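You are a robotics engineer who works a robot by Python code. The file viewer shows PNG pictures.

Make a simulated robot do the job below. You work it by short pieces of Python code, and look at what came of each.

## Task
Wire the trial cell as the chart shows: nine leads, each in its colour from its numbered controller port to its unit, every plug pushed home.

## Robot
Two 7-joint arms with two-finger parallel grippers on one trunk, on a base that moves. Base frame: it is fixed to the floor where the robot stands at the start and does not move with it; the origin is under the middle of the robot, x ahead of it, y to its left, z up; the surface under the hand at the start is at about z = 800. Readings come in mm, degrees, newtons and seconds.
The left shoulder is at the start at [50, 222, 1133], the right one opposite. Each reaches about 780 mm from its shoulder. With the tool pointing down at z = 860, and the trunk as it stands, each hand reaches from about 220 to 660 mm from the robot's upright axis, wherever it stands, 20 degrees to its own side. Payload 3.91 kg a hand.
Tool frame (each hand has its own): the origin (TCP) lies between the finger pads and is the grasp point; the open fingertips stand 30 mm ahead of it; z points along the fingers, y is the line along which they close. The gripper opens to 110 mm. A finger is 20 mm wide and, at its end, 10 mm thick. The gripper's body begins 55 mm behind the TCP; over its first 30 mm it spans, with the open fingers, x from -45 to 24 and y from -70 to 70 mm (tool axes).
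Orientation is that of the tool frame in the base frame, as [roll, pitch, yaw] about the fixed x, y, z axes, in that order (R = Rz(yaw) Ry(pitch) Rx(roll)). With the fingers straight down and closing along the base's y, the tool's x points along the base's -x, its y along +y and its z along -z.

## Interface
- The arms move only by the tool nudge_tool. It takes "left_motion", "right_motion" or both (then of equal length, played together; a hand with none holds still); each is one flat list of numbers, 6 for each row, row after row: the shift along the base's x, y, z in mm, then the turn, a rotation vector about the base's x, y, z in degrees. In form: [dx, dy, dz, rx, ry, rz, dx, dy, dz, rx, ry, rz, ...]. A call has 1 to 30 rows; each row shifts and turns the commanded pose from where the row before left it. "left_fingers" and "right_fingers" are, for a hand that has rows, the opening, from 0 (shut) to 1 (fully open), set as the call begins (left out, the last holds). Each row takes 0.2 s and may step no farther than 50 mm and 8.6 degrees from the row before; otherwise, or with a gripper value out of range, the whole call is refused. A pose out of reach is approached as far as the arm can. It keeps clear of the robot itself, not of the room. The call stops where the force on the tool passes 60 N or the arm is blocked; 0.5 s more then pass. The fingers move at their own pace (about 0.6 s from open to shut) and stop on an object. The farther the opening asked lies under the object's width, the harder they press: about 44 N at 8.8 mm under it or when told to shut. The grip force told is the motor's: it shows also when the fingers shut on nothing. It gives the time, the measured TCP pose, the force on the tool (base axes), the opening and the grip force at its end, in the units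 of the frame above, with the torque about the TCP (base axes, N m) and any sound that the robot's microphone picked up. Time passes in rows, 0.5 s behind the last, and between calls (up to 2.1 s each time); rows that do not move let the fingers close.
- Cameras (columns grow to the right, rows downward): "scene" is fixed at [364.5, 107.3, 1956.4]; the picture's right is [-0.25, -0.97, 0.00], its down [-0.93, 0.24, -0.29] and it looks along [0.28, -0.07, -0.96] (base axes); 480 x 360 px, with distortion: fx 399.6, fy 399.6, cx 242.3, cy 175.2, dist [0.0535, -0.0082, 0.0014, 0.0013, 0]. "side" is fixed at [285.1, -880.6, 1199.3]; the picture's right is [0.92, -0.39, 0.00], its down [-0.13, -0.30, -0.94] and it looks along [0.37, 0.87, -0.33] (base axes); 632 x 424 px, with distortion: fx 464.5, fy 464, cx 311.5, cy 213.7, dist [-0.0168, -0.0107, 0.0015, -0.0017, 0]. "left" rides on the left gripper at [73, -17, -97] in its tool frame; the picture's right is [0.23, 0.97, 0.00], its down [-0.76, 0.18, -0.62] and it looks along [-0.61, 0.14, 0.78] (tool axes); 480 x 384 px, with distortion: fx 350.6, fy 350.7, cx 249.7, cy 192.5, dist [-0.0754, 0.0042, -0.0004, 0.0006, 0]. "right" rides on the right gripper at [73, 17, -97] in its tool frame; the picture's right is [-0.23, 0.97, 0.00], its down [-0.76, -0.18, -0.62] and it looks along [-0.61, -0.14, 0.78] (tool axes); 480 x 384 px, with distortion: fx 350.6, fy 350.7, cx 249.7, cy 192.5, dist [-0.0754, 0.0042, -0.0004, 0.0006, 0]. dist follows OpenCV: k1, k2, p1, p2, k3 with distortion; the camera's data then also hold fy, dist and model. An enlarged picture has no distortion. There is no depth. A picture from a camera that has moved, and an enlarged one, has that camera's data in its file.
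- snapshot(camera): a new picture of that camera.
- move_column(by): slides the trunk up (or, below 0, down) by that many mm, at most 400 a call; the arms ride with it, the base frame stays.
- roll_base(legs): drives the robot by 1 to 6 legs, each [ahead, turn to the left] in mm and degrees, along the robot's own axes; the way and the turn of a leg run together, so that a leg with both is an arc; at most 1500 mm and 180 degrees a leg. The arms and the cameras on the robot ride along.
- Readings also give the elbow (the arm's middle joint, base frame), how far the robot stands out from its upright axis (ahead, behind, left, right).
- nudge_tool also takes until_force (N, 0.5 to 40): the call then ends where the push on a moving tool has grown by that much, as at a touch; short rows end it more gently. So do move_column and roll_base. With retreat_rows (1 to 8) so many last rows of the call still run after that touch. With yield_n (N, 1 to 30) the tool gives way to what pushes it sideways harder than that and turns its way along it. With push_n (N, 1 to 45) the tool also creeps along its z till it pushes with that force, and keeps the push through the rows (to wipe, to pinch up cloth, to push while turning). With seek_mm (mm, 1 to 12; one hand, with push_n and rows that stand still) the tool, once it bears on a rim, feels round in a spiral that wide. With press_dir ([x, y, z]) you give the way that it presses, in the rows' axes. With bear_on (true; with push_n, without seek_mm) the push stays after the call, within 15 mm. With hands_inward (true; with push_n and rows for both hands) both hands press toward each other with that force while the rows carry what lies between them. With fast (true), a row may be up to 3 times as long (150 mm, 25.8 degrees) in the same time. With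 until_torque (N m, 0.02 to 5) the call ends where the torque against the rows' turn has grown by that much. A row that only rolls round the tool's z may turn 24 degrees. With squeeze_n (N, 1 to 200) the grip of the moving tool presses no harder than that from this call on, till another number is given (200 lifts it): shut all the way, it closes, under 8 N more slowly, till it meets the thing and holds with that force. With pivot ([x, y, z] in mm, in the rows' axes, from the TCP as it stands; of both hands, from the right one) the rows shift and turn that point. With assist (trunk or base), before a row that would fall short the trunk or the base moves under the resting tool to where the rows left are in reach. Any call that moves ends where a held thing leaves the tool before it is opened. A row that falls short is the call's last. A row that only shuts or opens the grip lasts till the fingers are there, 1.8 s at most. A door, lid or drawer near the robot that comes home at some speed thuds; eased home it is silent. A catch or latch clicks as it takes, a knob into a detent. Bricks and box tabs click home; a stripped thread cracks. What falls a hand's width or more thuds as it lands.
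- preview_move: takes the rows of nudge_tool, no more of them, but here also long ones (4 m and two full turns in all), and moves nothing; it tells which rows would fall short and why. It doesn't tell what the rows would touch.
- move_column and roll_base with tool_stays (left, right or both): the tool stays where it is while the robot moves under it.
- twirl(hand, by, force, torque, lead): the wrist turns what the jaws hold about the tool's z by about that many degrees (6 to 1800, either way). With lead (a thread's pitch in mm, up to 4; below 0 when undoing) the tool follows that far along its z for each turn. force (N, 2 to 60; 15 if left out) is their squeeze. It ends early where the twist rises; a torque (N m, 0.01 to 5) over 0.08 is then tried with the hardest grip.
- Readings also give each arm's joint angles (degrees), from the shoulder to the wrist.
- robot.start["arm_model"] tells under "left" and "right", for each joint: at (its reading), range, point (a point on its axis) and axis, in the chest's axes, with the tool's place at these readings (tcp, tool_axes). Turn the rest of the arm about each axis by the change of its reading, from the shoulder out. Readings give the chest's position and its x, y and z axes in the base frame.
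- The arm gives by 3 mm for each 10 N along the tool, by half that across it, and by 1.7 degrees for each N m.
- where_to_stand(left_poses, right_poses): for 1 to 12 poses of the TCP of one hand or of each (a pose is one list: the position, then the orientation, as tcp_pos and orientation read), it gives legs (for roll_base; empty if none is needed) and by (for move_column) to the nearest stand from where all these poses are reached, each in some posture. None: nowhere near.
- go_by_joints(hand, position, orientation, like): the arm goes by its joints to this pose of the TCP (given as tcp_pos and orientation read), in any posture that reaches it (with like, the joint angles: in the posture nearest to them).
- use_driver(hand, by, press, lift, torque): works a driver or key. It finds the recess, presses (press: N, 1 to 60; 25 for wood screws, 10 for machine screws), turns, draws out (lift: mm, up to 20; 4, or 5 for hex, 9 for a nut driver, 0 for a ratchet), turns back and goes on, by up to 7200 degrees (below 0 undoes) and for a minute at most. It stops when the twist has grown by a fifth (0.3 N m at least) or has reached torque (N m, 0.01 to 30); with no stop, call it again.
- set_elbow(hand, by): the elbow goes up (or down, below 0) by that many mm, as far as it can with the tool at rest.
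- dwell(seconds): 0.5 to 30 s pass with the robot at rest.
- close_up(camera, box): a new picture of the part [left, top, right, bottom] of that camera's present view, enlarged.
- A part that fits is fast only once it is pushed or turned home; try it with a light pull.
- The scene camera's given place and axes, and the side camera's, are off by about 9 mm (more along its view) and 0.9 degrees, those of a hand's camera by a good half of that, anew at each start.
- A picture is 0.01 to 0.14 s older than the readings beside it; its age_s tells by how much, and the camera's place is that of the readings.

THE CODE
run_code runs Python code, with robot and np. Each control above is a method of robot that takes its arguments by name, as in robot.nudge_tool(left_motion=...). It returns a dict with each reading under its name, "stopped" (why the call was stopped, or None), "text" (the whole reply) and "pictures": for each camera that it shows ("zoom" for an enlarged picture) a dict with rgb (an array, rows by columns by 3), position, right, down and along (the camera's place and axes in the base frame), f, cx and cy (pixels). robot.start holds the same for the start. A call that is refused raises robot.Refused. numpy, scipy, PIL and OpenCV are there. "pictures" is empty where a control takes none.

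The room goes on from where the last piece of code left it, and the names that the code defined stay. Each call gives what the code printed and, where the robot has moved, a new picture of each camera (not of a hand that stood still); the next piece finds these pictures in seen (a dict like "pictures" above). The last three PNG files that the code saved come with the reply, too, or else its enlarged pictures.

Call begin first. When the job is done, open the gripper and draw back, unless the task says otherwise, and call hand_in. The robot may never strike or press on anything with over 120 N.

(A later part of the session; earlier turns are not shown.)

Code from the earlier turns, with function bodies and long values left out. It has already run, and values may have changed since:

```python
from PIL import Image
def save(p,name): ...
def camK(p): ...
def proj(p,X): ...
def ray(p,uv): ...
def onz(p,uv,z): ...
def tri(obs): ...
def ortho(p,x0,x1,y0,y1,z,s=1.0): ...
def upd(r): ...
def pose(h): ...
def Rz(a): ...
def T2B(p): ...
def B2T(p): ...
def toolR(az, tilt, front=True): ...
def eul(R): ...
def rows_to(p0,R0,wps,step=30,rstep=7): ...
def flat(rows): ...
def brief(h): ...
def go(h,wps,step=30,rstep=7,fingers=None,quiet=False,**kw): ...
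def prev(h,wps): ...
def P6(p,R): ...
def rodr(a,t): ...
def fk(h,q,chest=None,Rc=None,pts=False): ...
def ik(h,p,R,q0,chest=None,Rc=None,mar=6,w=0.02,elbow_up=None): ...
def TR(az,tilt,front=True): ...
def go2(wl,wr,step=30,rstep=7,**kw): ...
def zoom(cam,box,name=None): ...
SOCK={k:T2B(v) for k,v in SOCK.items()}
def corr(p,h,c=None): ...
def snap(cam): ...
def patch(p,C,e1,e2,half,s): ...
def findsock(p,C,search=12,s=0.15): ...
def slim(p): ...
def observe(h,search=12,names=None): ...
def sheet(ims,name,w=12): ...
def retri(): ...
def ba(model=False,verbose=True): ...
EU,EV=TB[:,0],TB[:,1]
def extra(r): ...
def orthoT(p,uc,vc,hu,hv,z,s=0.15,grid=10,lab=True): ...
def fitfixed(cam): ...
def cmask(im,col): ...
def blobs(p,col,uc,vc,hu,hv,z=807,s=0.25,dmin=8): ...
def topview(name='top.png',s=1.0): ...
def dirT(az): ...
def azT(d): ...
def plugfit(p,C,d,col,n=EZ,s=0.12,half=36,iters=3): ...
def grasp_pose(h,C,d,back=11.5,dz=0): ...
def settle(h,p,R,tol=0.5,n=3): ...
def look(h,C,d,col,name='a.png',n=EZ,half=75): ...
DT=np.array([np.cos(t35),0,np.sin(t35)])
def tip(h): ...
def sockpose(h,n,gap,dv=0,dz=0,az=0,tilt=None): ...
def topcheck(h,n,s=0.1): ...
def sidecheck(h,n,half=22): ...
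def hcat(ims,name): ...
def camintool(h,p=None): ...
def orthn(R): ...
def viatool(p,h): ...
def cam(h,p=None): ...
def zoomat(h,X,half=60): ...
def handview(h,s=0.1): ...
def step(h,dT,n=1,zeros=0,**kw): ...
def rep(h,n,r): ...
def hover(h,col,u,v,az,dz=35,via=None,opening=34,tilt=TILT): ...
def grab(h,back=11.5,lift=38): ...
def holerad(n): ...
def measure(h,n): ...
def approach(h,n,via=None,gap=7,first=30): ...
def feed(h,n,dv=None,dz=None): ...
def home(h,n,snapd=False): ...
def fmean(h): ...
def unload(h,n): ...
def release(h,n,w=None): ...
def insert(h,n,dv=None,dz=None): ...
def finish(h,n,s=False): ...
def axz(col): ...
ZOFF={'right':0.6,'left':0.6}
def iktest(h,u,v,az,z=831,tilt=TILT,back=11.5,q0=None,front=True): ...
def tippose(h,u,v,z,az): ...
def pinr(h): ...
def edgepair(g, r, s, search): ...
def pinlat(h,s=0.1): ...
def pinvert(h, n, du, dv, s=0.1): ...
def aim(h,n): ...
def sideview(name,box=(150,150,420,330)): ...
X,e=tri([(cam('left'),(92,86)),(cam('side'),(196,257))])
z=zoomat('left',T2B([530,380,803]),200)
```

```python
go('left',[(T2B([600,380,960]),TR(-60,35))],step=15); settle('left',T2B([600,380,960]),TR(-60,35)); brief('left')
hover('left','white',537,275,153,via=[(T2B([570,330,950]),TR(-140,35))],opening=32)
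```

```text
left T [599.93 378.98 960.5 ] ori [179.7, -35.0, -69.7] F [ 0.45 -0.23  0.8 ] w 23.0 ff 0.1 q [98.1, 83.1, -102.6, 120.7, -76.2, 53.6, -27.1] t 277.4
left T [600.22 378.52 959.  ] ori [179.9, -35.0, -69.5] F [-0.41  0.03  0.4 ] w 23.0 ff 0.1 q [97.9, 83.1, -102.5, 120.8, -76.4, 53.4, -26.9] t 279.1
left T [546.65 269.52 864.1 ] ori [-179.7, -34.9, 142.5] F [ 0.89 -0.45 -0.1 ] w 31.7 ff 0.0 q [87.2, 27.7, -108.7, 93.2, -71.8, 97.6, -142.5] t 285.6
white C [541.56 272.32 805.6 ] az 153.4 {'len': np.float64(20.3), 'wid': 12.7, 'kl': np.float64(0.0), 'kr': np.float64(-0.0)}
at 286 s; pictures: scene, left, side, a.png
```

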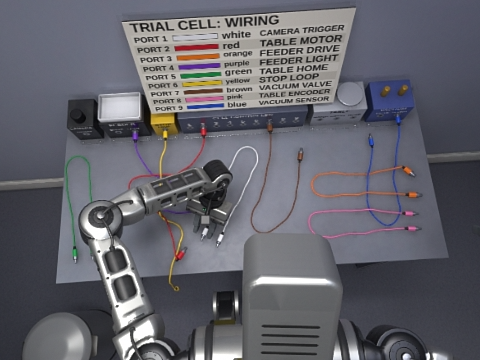

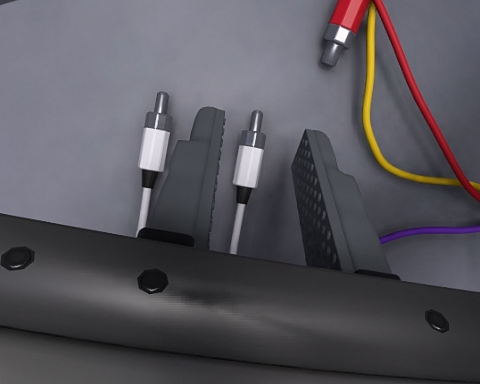

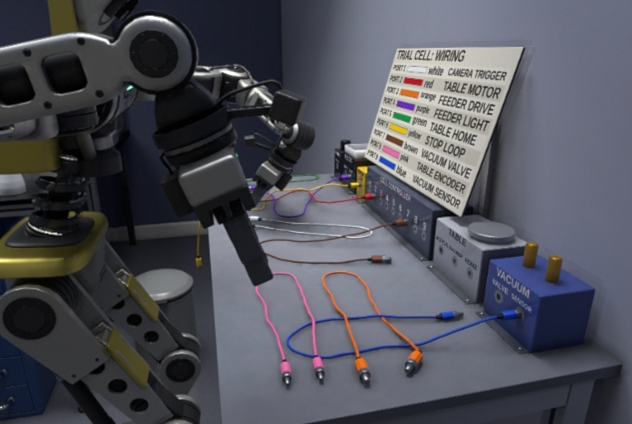

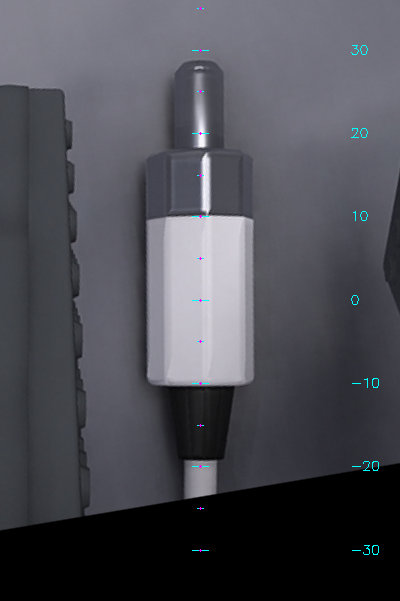

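```python
if grab('left',lift=50):
    go('left',[tippose('left',590,270,930,-170),tippose('left',620,250,940,-100),tippose('left',680,255,940,-40),tippose('left',740,280,915,0)],step=15,rstep=5)
    approach('left','p1',via=[tippose('left',790,302,865,0)])
    topview('c.png');
```

```text
white C [543.12 273.03 805.6 ] az 153.6 {'len': np.float64(20.4), 'wid': 12.7, 'kl': np.float64(0.0), 'kr': np.float64(-0.0)}
white C [543.21 271.58 805.6 ] az 153.9 {'len': np.float64(20.2), 'wid': 12.6, 'kl': np.float64(-0.0), 'kr': np.float64(-0.0)}
in tool [-4.26 -0.28 26.37] [ 0.82 -0.01  0.58] tcp z 829.6
width 11.5 43.7 
left T [700.52 277.84 939.2 ] ori [-179.7, -34.9, -10.3] F [ 0.12 -0.69  0.1 ] w 11.0 ff 44.1 q [102.8, 42.5, -114.0, 114.0, -124.0, 64.3, 83.6] t 300.6
left T [806.2  303.39 868.9 ] ori [-180.0, -35.0, -9.9] F [-1.4   0.46 -0.6 ] w 11.0 ff 44.2 q [92.7, 33.6, -115.8, 83.6, -120.6, 47.5, 69.3] t 305.0
pin lateral 0.4 (0.304) tip-sock [-6.86  0.11  1.67] hole at du -0.1 dv 0.2 (0.48) pin height by side 0.4 (0.167) => move v 0.1 z -0.4
at 305 s; pictures: scene, left, side, a.png, b.png, c.png
```

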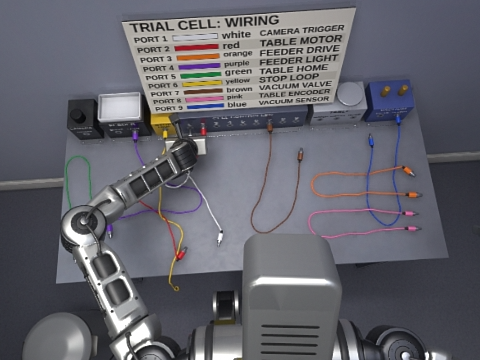

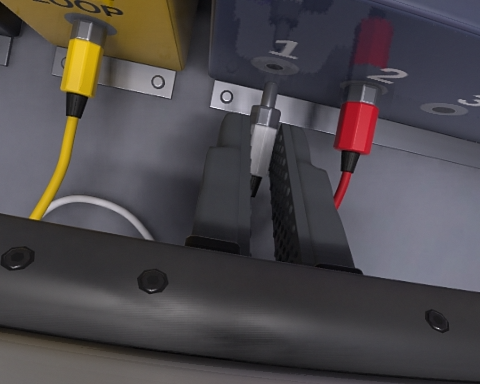

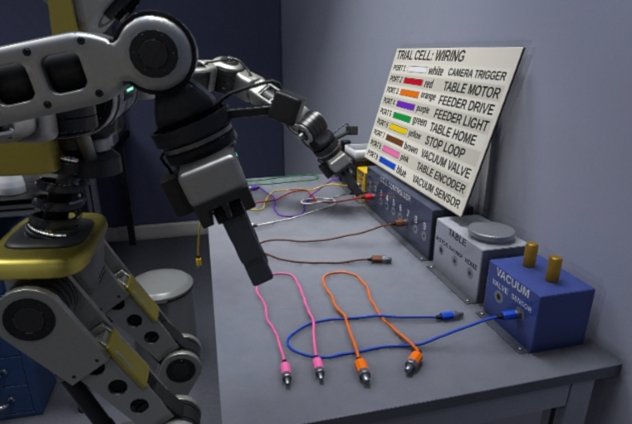

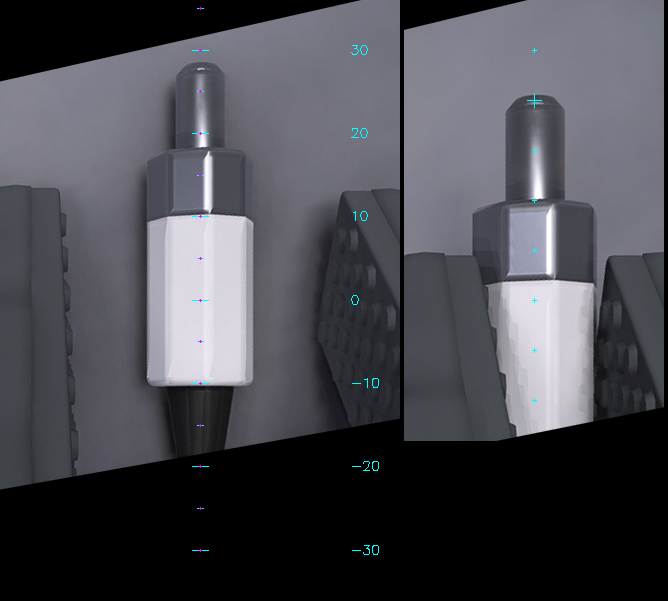

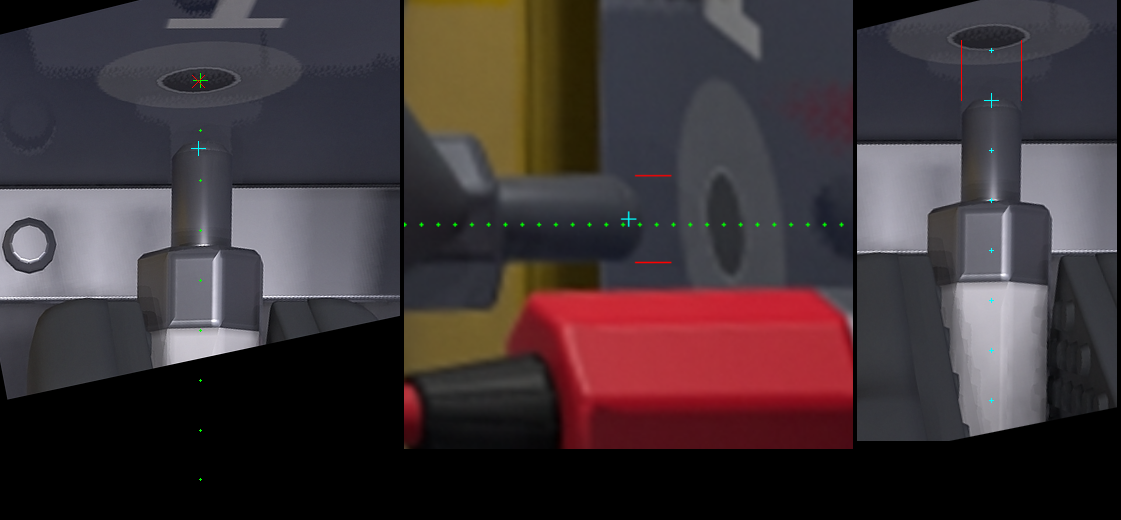

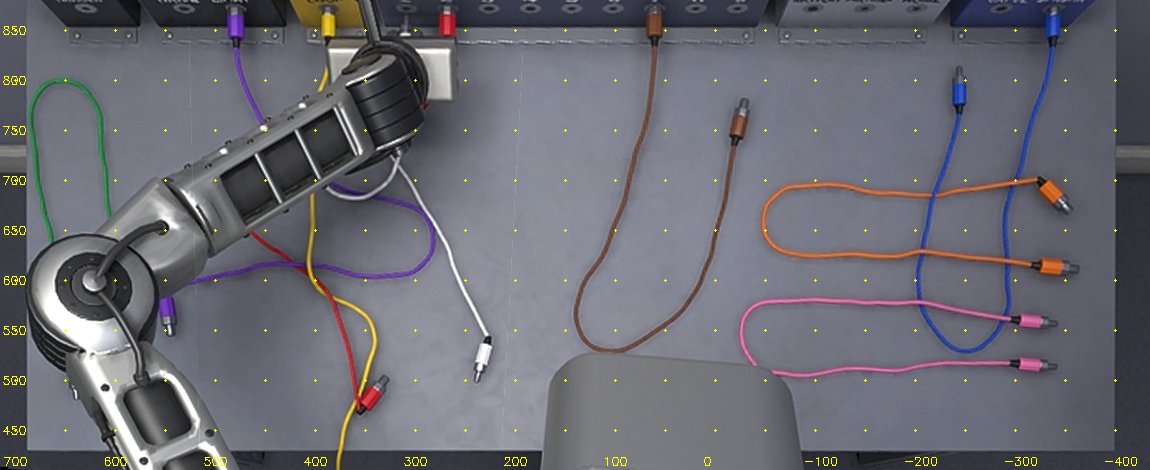

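```python
insert('left','p1')
go('left',[(T2B([700,380,1000]),TR(0,35)),(T2B([600,620,1030]),TR(-20,35))],step=25)
topview('a.png');
```

```text
tip-sock [-5.89  0.38  0.67] F [ 0.08  0.12 -0.1 ] M [-0.    0.01 -0.03] w 11.0 | 
  tip-sock [ 6.42 -0.86  0.93] F [-1.3   0.48 -0.6 ] M [0.01 0.07 0.05] w 11.0 | stopped in row 15 (left hand): the force on the tool changed by as much as was asked; the commanded pose now lies on the row's line, as far along as the tool got
  tip-sock [10.81 -1.07  1.91] F [-3.71  0.87  1.3 ] M [0.03 0.02 0.05] w 11.0 | heard: snap | stopped in row 16 (left hand): the force on the tool changed by as much as was asked; the commanded pose now lies on the row's line, as far along as the tool got
  unloaded [-0.47  0.07 -1.03]
  pull [ 2.82 -0.24 -2.46] tip [10.81 -1.17  2.11] 
  back [ 0.54  0.1  -2.3 ] 
released p1 
left T [ 599.3   622.13 1029.5 ] ori [179.6, -35.4, -30.0] F [ 0.28  0.15 -0.2 ] w 23.3 ff 0.0 q [121.6, 101.6, -106.1, 100.3, -81.0, 72.7, -20.5] t 324.4
at 324 s; pictures: scene, left, side, b.png, c.png, a.png
```

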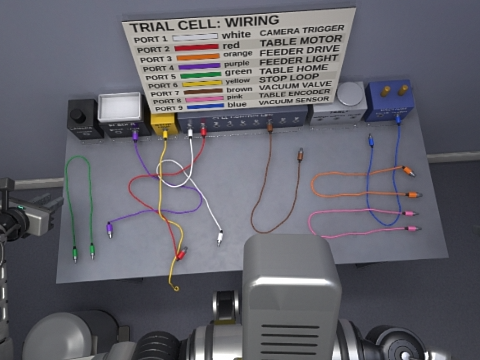

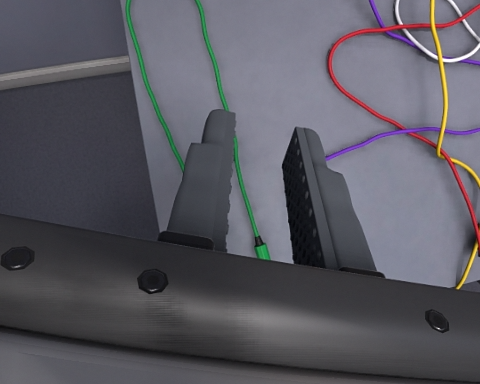

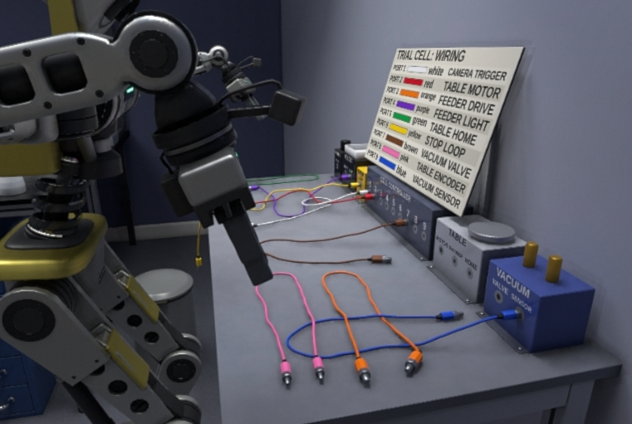

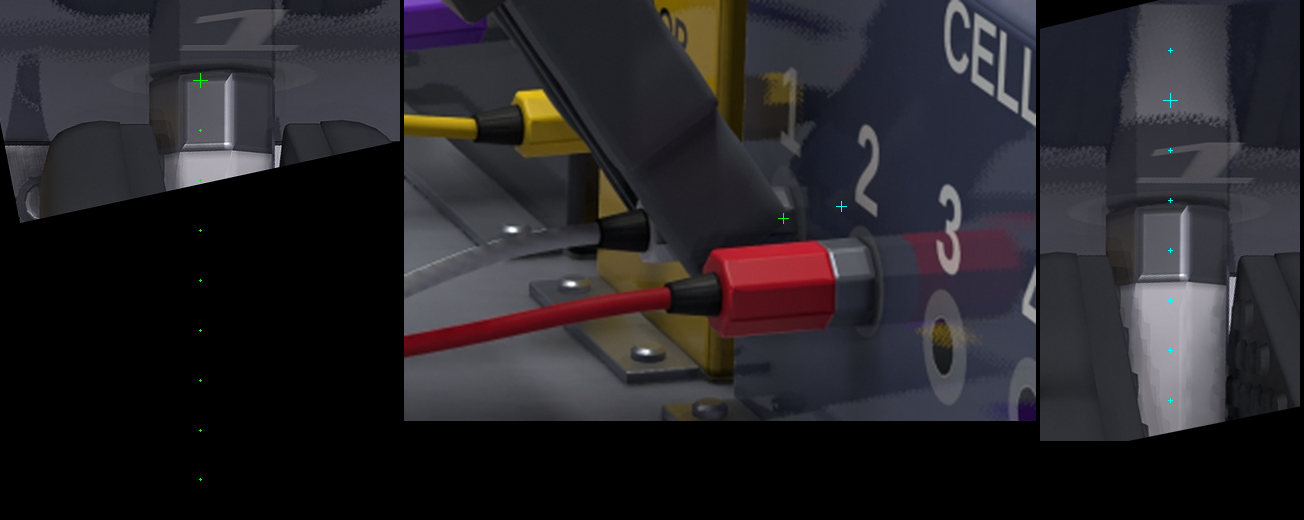

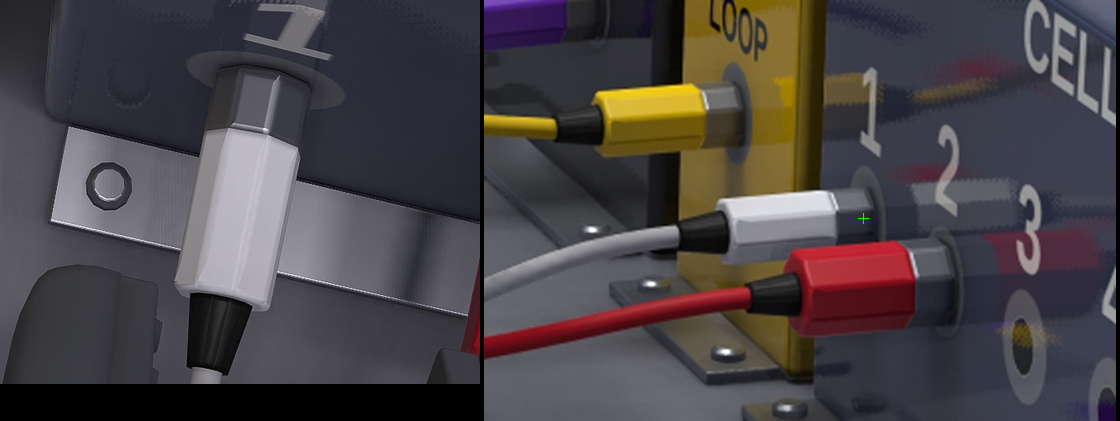

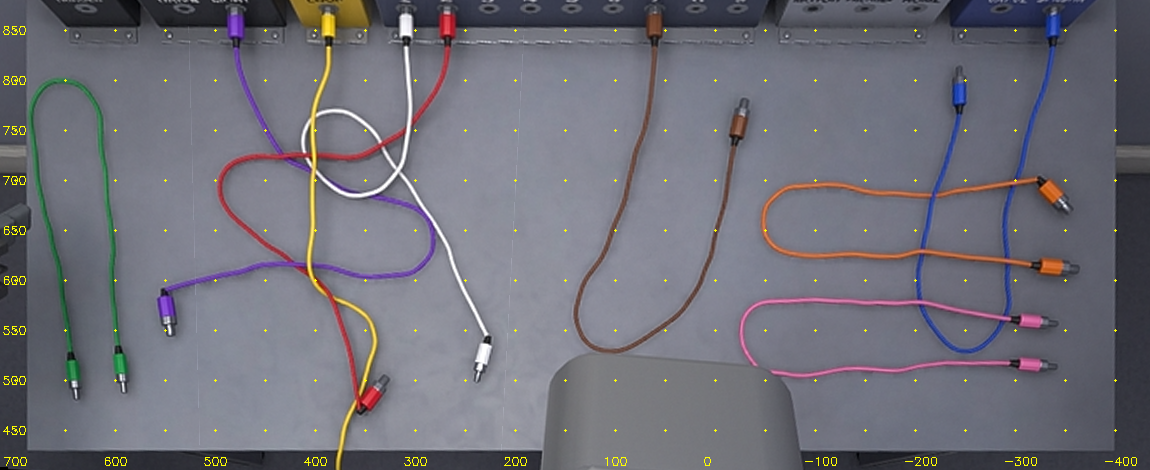

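```python
go('left',[(T2B([700,380,1000]),TR(-10,35))],step=25,fingers=0.9)
save(snap('left'),'b.png')
z=zoomat('left',T2B([730,360,810]),120); save(z,'c.png')
hover('left','white',525,231,165,via=[(T2B([600,320,980]),TR(-70,35)),(T2B([560,280,950]),TR(-140,35))],opening=32)
```

```text
left T [700.22 376.78 999.7 ] ori [-179.7, -34.4, -20.4] F [-0.56 -0.3  -1.6 ] w 99.2 ff 0.0 q [113.2, 63.4, -113.6, 114.8, -107.2, 58.3, 48.0] t 327.1
left T [535.08 228.41 866.  ] ori [179.9, -35.2, 155.3] F [-0.07  0.39 -0.1 ] w 31.9 ff 0.1 q [87.3, 24.8, -108.5, 92.7, -65.5, 92.4, -129.6] t 335.0
white C [526.04 228.86 805.6 ] az 165.0 {'len': np.float64(20.2), 'wid': 12.0, 'kl': np.float64(-0.0), 'kr': np.float64(-0.0)}
at 335 s; pictures: scene, left, side, b.png, c.png, a.png
```

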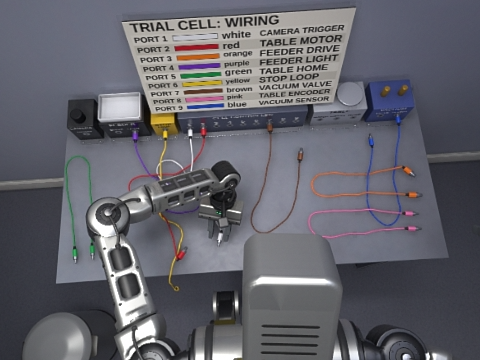

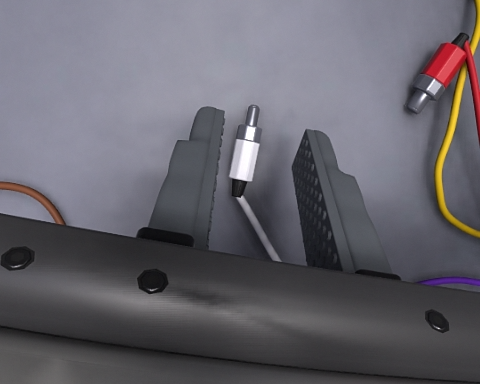

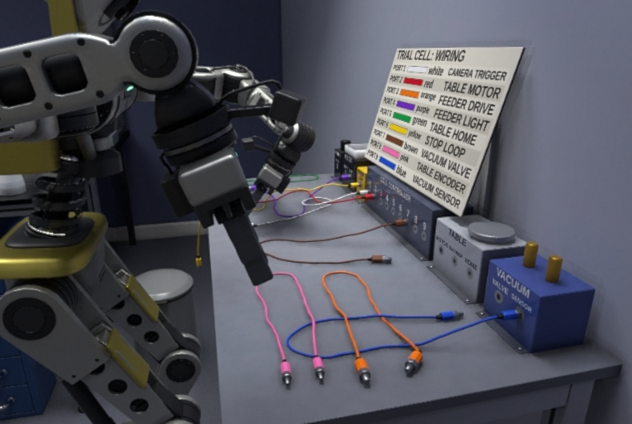

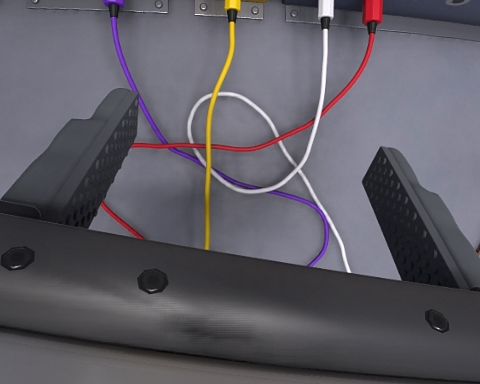

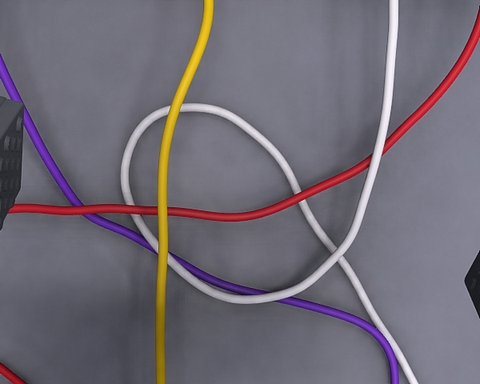

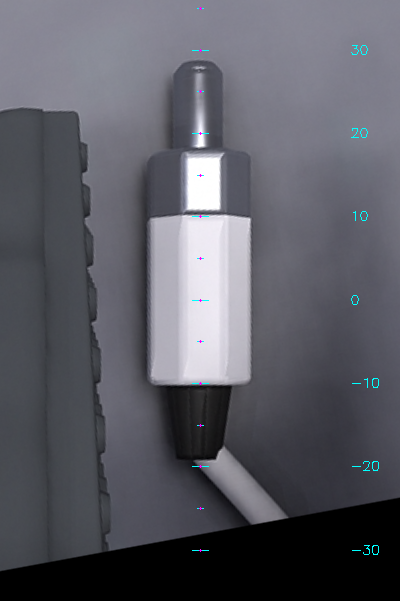

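```python
if grab('left',lift=35):
    w=[tippose('left',480,200,900,-160),tippose('left',480,170,1020,-115),tippose('left',490,170,1110,-90)]
    prev('left',w)
    go('left',w[:2],step=12,rstep=4,until_force=4)
    topview('b.png'); sideview('c.png')
```

```text
white C [526.33 228.78 805.6 ] az 165.0 {'len': np.float64(20.3), 'wid': 12.0, 'kl': np.float64(0.0), 'kr': np.float64(0.0)}
white C [525.16 228.59 805.6 ] az 164.9 {'len': np.float64(20.4), 'wid': 12.5, 'kl': np.float64(-0.0), 'kr': np.float64(-0.0)}
in tool [-4.85 -0.05 27.73] [0.82 0.   0.57] tcp z 831.1
width 10.7 44.0 
every row is in reach
left T [ 494.03  208.92 1045.4 ] ori [-179.8, -35.1, -125.1] F [0.49 0.09 0.1 ] w 10.7 ff 44.0 q [110.7, 54.9, -100.0, 126.2, -50.0, 64.5, -50.6] t 348.0
at 348 s; pictures: scene, left, side, a.png, b.png, c.png
```

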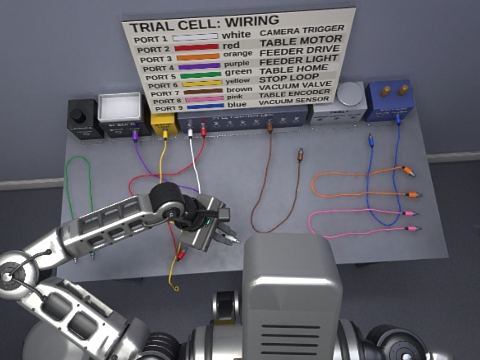

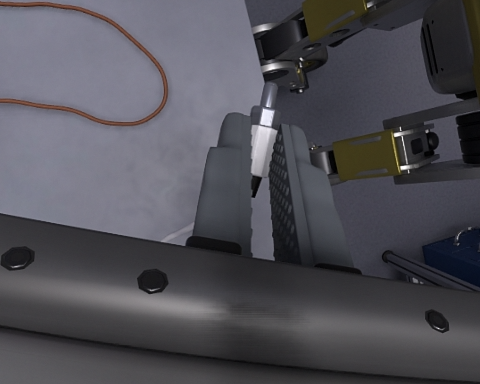

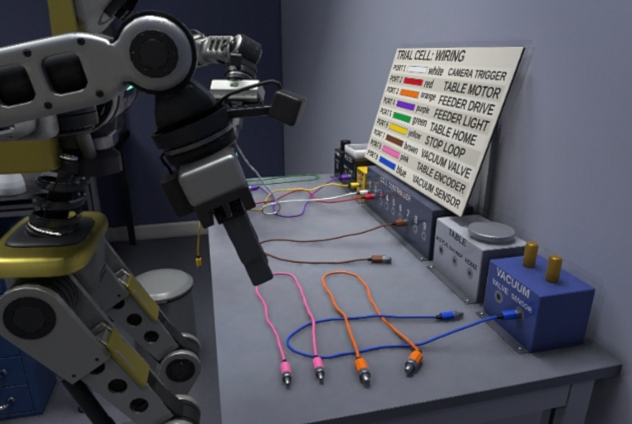

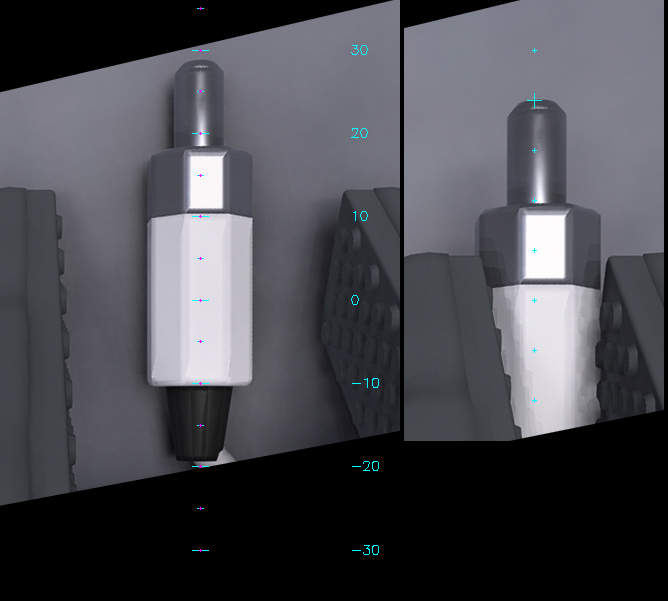

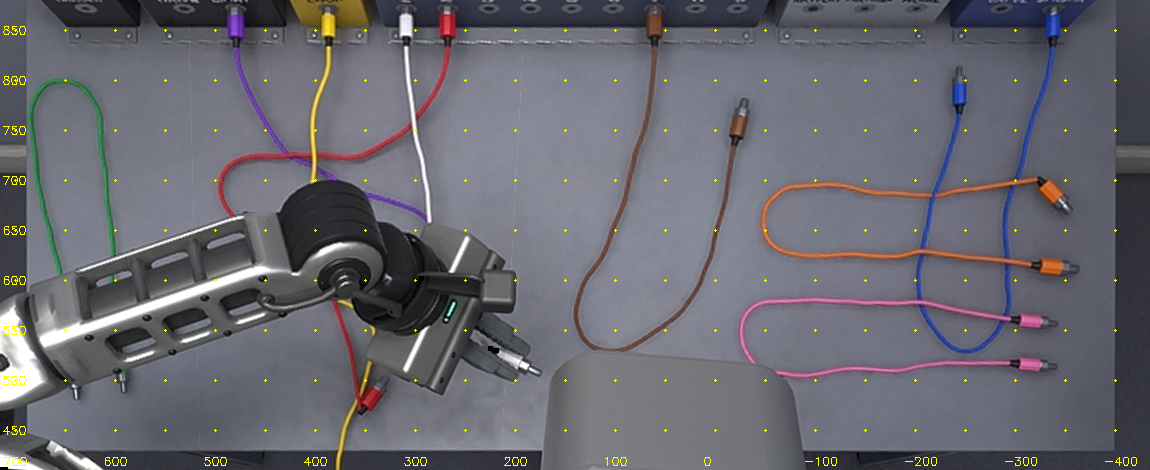

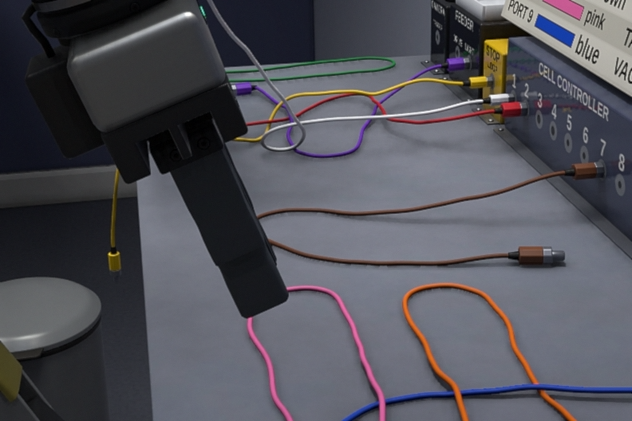

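```python
go('left',[tippose('left',490,200,1130,-95)],step=12,rstep=4,until_force=3)
sideview('c.png',(150,100,420,280))
```

```text
left T [ 493.88  239.25 1155.4 ] ori [-179.8, -35.2, -105.3] F [0.38 0.17 1.  ] w 10.7 ff 44.3 q [127.0, 62.4, -93.6, 124.8, -42.0, 72.8, -29.4] t 353.1
at 353 s; pictures: scene, left, side, c.png
```

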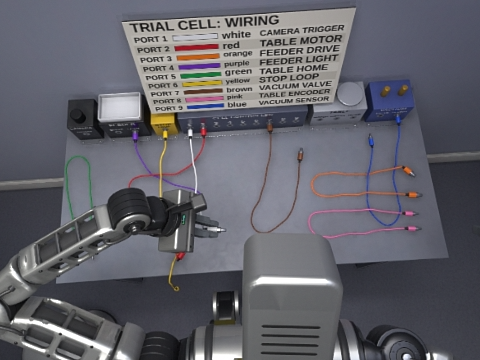

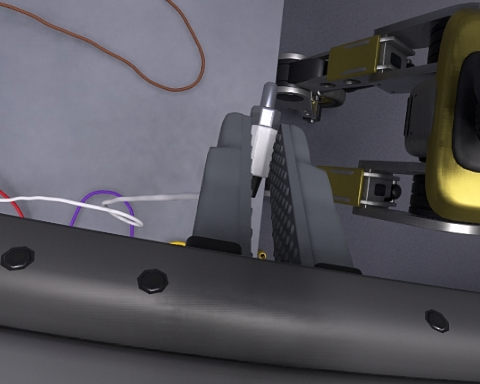

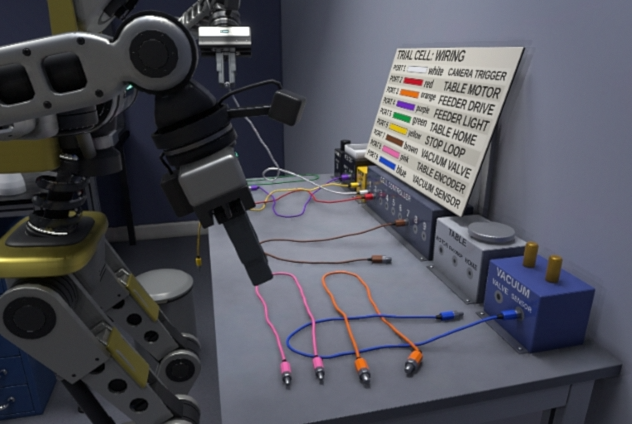

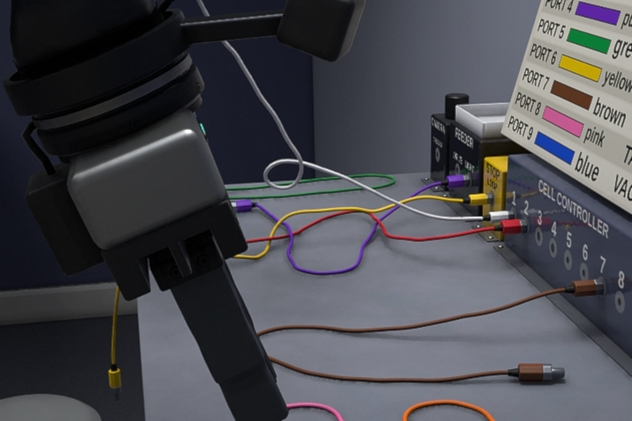

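```python
w=[tippose('left',560,60,1100,-70),tippose('left',600,0,1080,-55)]
prev('left',w)
go('left',w,step=12,rstep=4,until_force=3)
sideview('c.png',(150,100,420,280))
```

```text
every row is in reach
left T [ 574.4    32.05 1104.7 ] ori [180.0, -34.7, -64.8] F [ 0.   0.  -0.4] w 10.7 ff 44.4 q [135.8, 13.6, -111.1, 110.8, -72.0, 41.2, 40.6] t 362.8
at 363 s; pictures: scene, left, side, c.png
```

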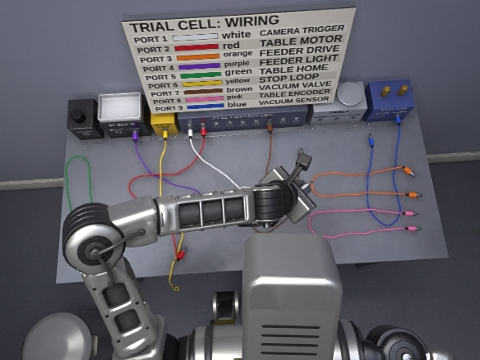

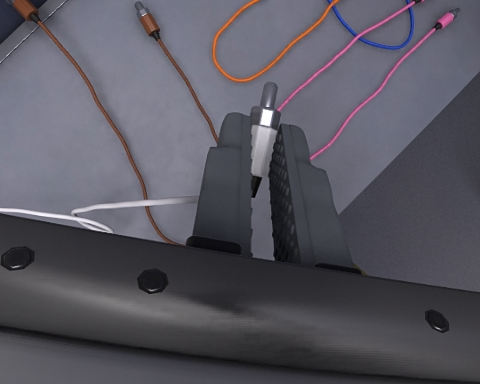

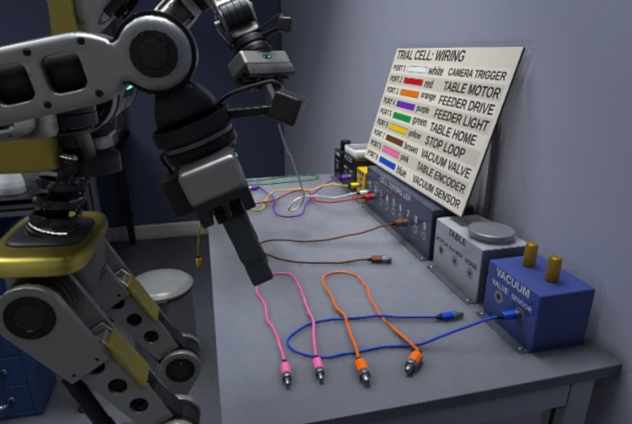

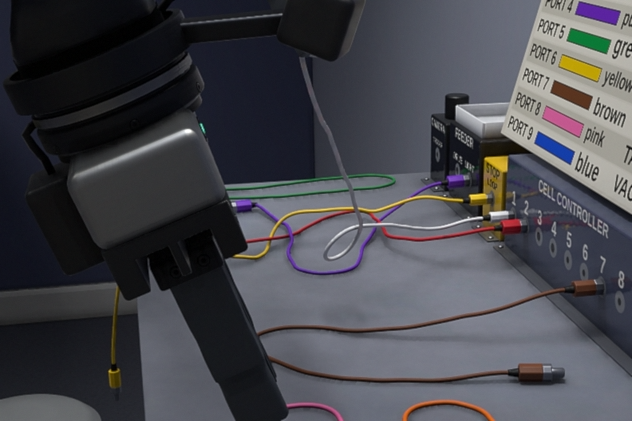

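```python
go('left',[tippose('left',570,0,1180,-55)],step=6,rstep=4,until_force=2.5)
print(np.linalg.norm(tip('left')-48*(pose('left')[1]@DT)-(SOCK['p1']-37*EU)))
sideview('c.png',(150,60,420,240))
```

```text
left T [ 547.01   34.86 1207.3 ] ori [179.6, -35.0, -64.6] F [ 0.52  0.5  -1.2 ] w 10.7 ff 44.0 q [141.5, 16.7, -99.0, 104.2, -59.0, 55.8, 33.8] t 367.4
508.02295994770947
at 367 s; pictures: scene, left, side, c.png
```

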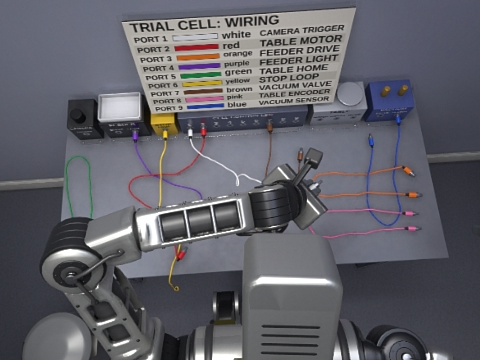

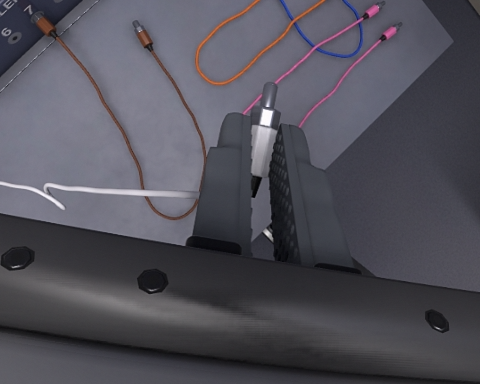

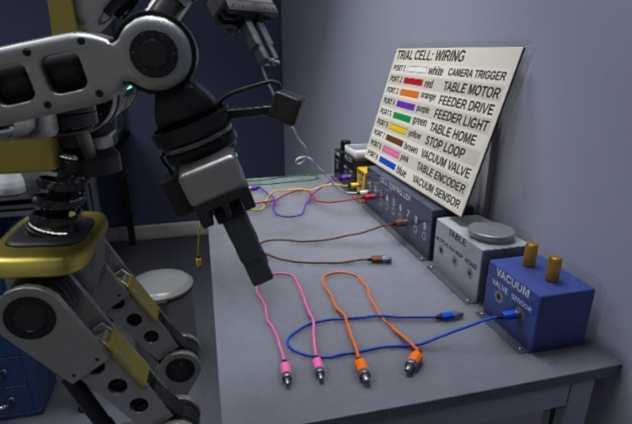

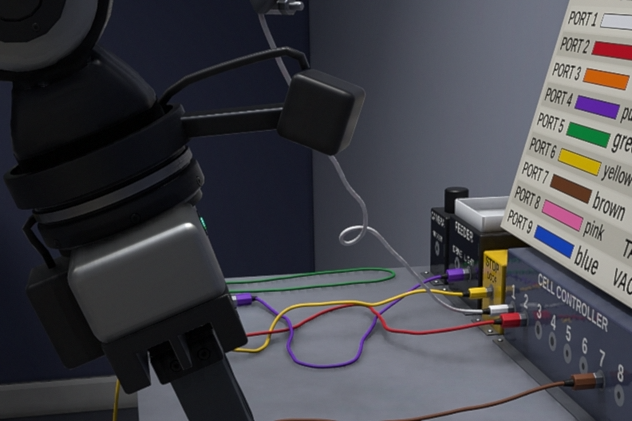

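```python
go('left',[tippose('left',555,-10,1215,-55)],step=4,rstep=4,until_force=2.5)
print(np.linalg.norm(tip('left')-48*(pose('left')[1]@DT)-(SOCK['p1']-37*EU)))
r=upd(robot.dwell(seconds=1)); print(fmean('left'))
sideview('c.png',(150,60,420,240))
```

```text
stopped: None | left hand out of reach, approached as far as the arm can: row 9 (row 9: the arm would meet the robot's body; short by 4.0 mm and 0.0 degrees)
left T [ 535.81   25.78 1230.8 ] ori [-180.0, -35.2, -65.1] F [ 0.49  0.69 -0.4 ] w 10.7 ff 44.1 q [130.0, 15.0, -82.0, 101.2, -70.0, 70.7, 40.0] t 370.0
534.3194886551094
[ 0.28  0.31 -0.48]
at 371 s; pictures: scene, left, side, c.png
```

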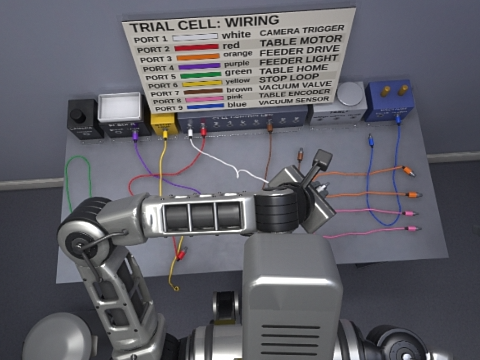

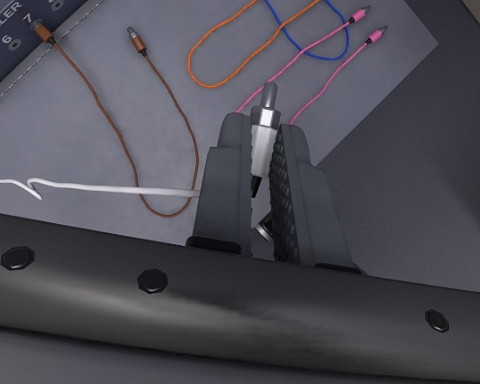

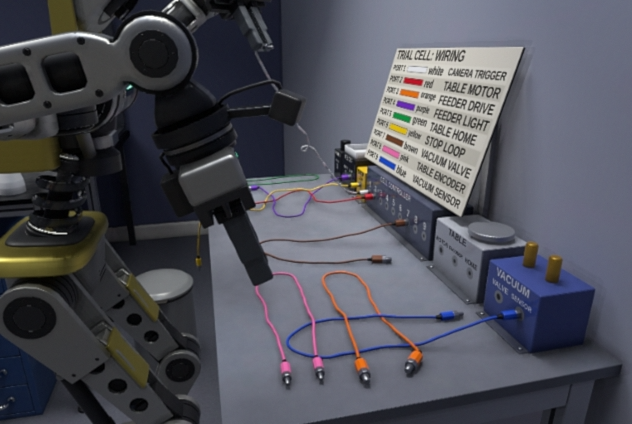

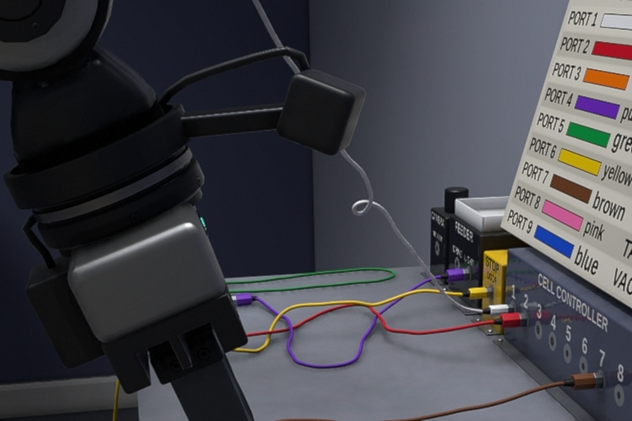

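```python
w=[tippose('left',600,60,1180,-55),tippose('left',570,300,1180,-45),tippose('left',580,540,1130,-25),tippose('left',630,660,1040,-10),tippose('left',720,640,920,0)]
prev('left',w)
r=go('left',w,step=16,rstep=4,until_force=4)
if not r['stopped']:
    approach('left','trigger',via=[tippose('left',790,616,860,0)])
topview('c.png');
```

```text
every row is in reach
left T [679.05 640.38 945.  ] ori [-179.9, -35.0, -10.1] F [0.38 0.17 0.2 ] w 10.7 ff 44.0 q [93.7, 88.0, -100.9, 91.3, -93.2, 48.0, 5.4] t 406.1
left T [805.22 612.17 871.9 ] ori [180.0, -34.9, -10.0] F [0.39 0.07 0.5 ] w 10.7 ff 43.5 q [81.1, 58.4, -99.5, 56.5, -82.9, 38.3, -2.5] t 410.8
pin lateral 0.3 (0.296) tip-sock [-7.59 -0.85  3.14] hole at du -1.4 dv -0.4 (0.55) pin height by side 2.0 (0.087) => move v 0.5 z -2.0
at 411 s; pictures: scene, left, side, b.png, c.png
```

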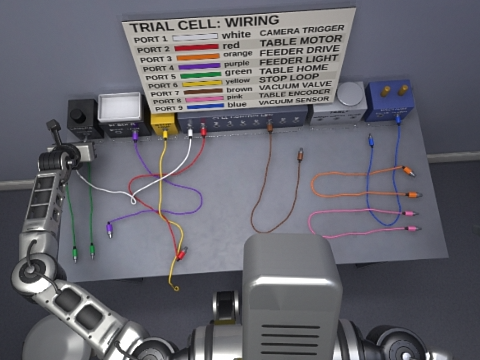

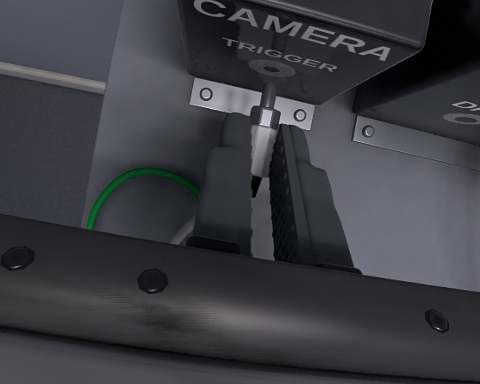

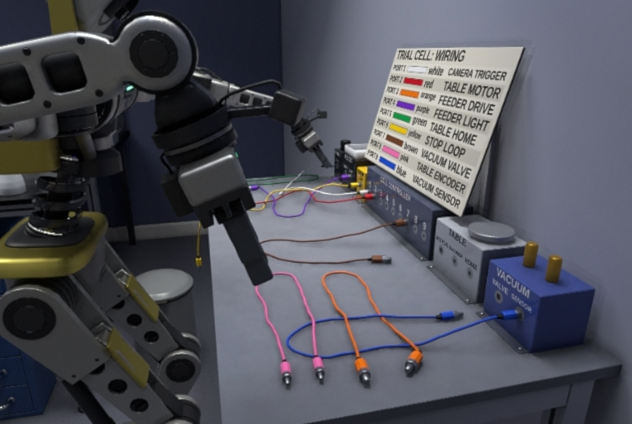

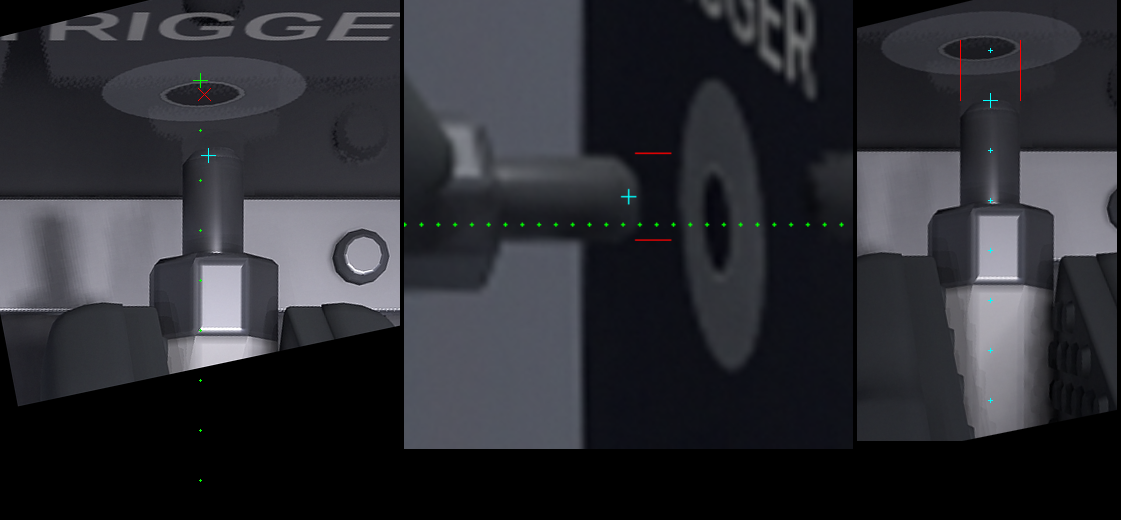

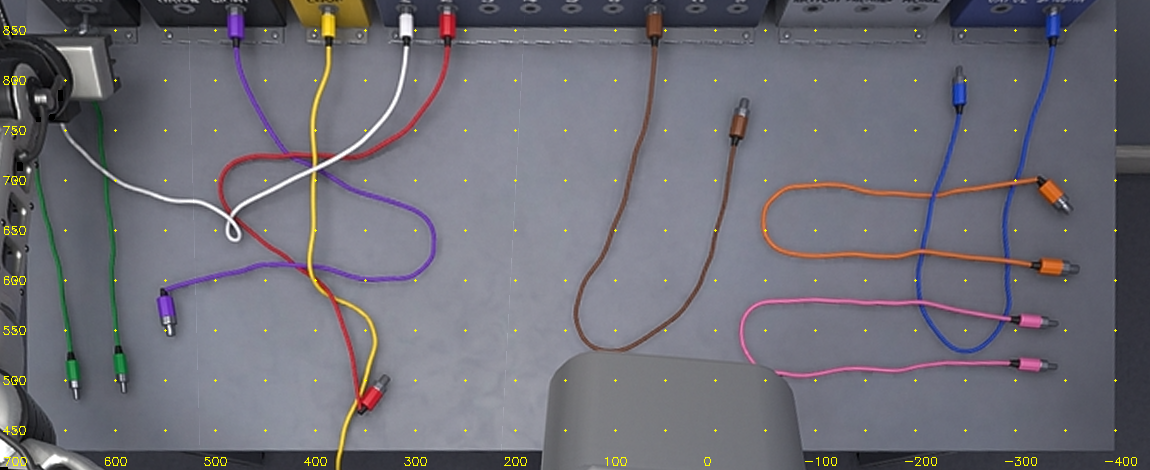

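```python
ZOFF['left']=1.1
insert('left','trigger',dv=0.7)
go('left',[(T2B([680,600,1000]),TR(0,30)),(T2B([520,400,960]),TR(-40,10))],step=25,fingers=0.6)
save(snap('left'),'a.png')
```

```text
tip-sock [-5.41 -0.65  1.04] F [-0.62 -0.51 -0.4 ] M [-0.01 -0.01  0.  ] w 10.7 | 
  tip-sock [6.38 0.15 0.77] F [-1.22 -0.01  1.3 ] M [0.05 0.03 0.05] w 10.7 | stopped in row 15 (left hand): the force on the tool changed by as much as was asked; the commanded pose now lies on the row's line, as far along as the tool got
  tip-sock [11.73 -0.03  0.35] F [-5.2   0.71  1.9 ] M [-0.01  0.05 -0.03] w 10.7 | heard: snap | stopped in row 16 (left hand): the force on the tool changed by as much as was asked; the commanded pose now lies on the row's line, as far along as the tool got
  unloaded [-0.26  1.93 -0.76]
  pull [ 2.3   2.5  -0.69] tip [10.84 -0.2   0.03] 
  back [-0.73  1.16  0.03] 
released trigger 
left T [520.38 399.54 960.7 ] ori [180.0, -9.6, -50.0] F [ 0.37  1.38 -0.6 ] w 66.4 ff 0.0 q [93.4, 83.7, -91.7, 135.4, -90.5, 81.6, 12.5] t 430.1
at 430 s; pictures: scene, left, side, b.png, c.png, a.png
```

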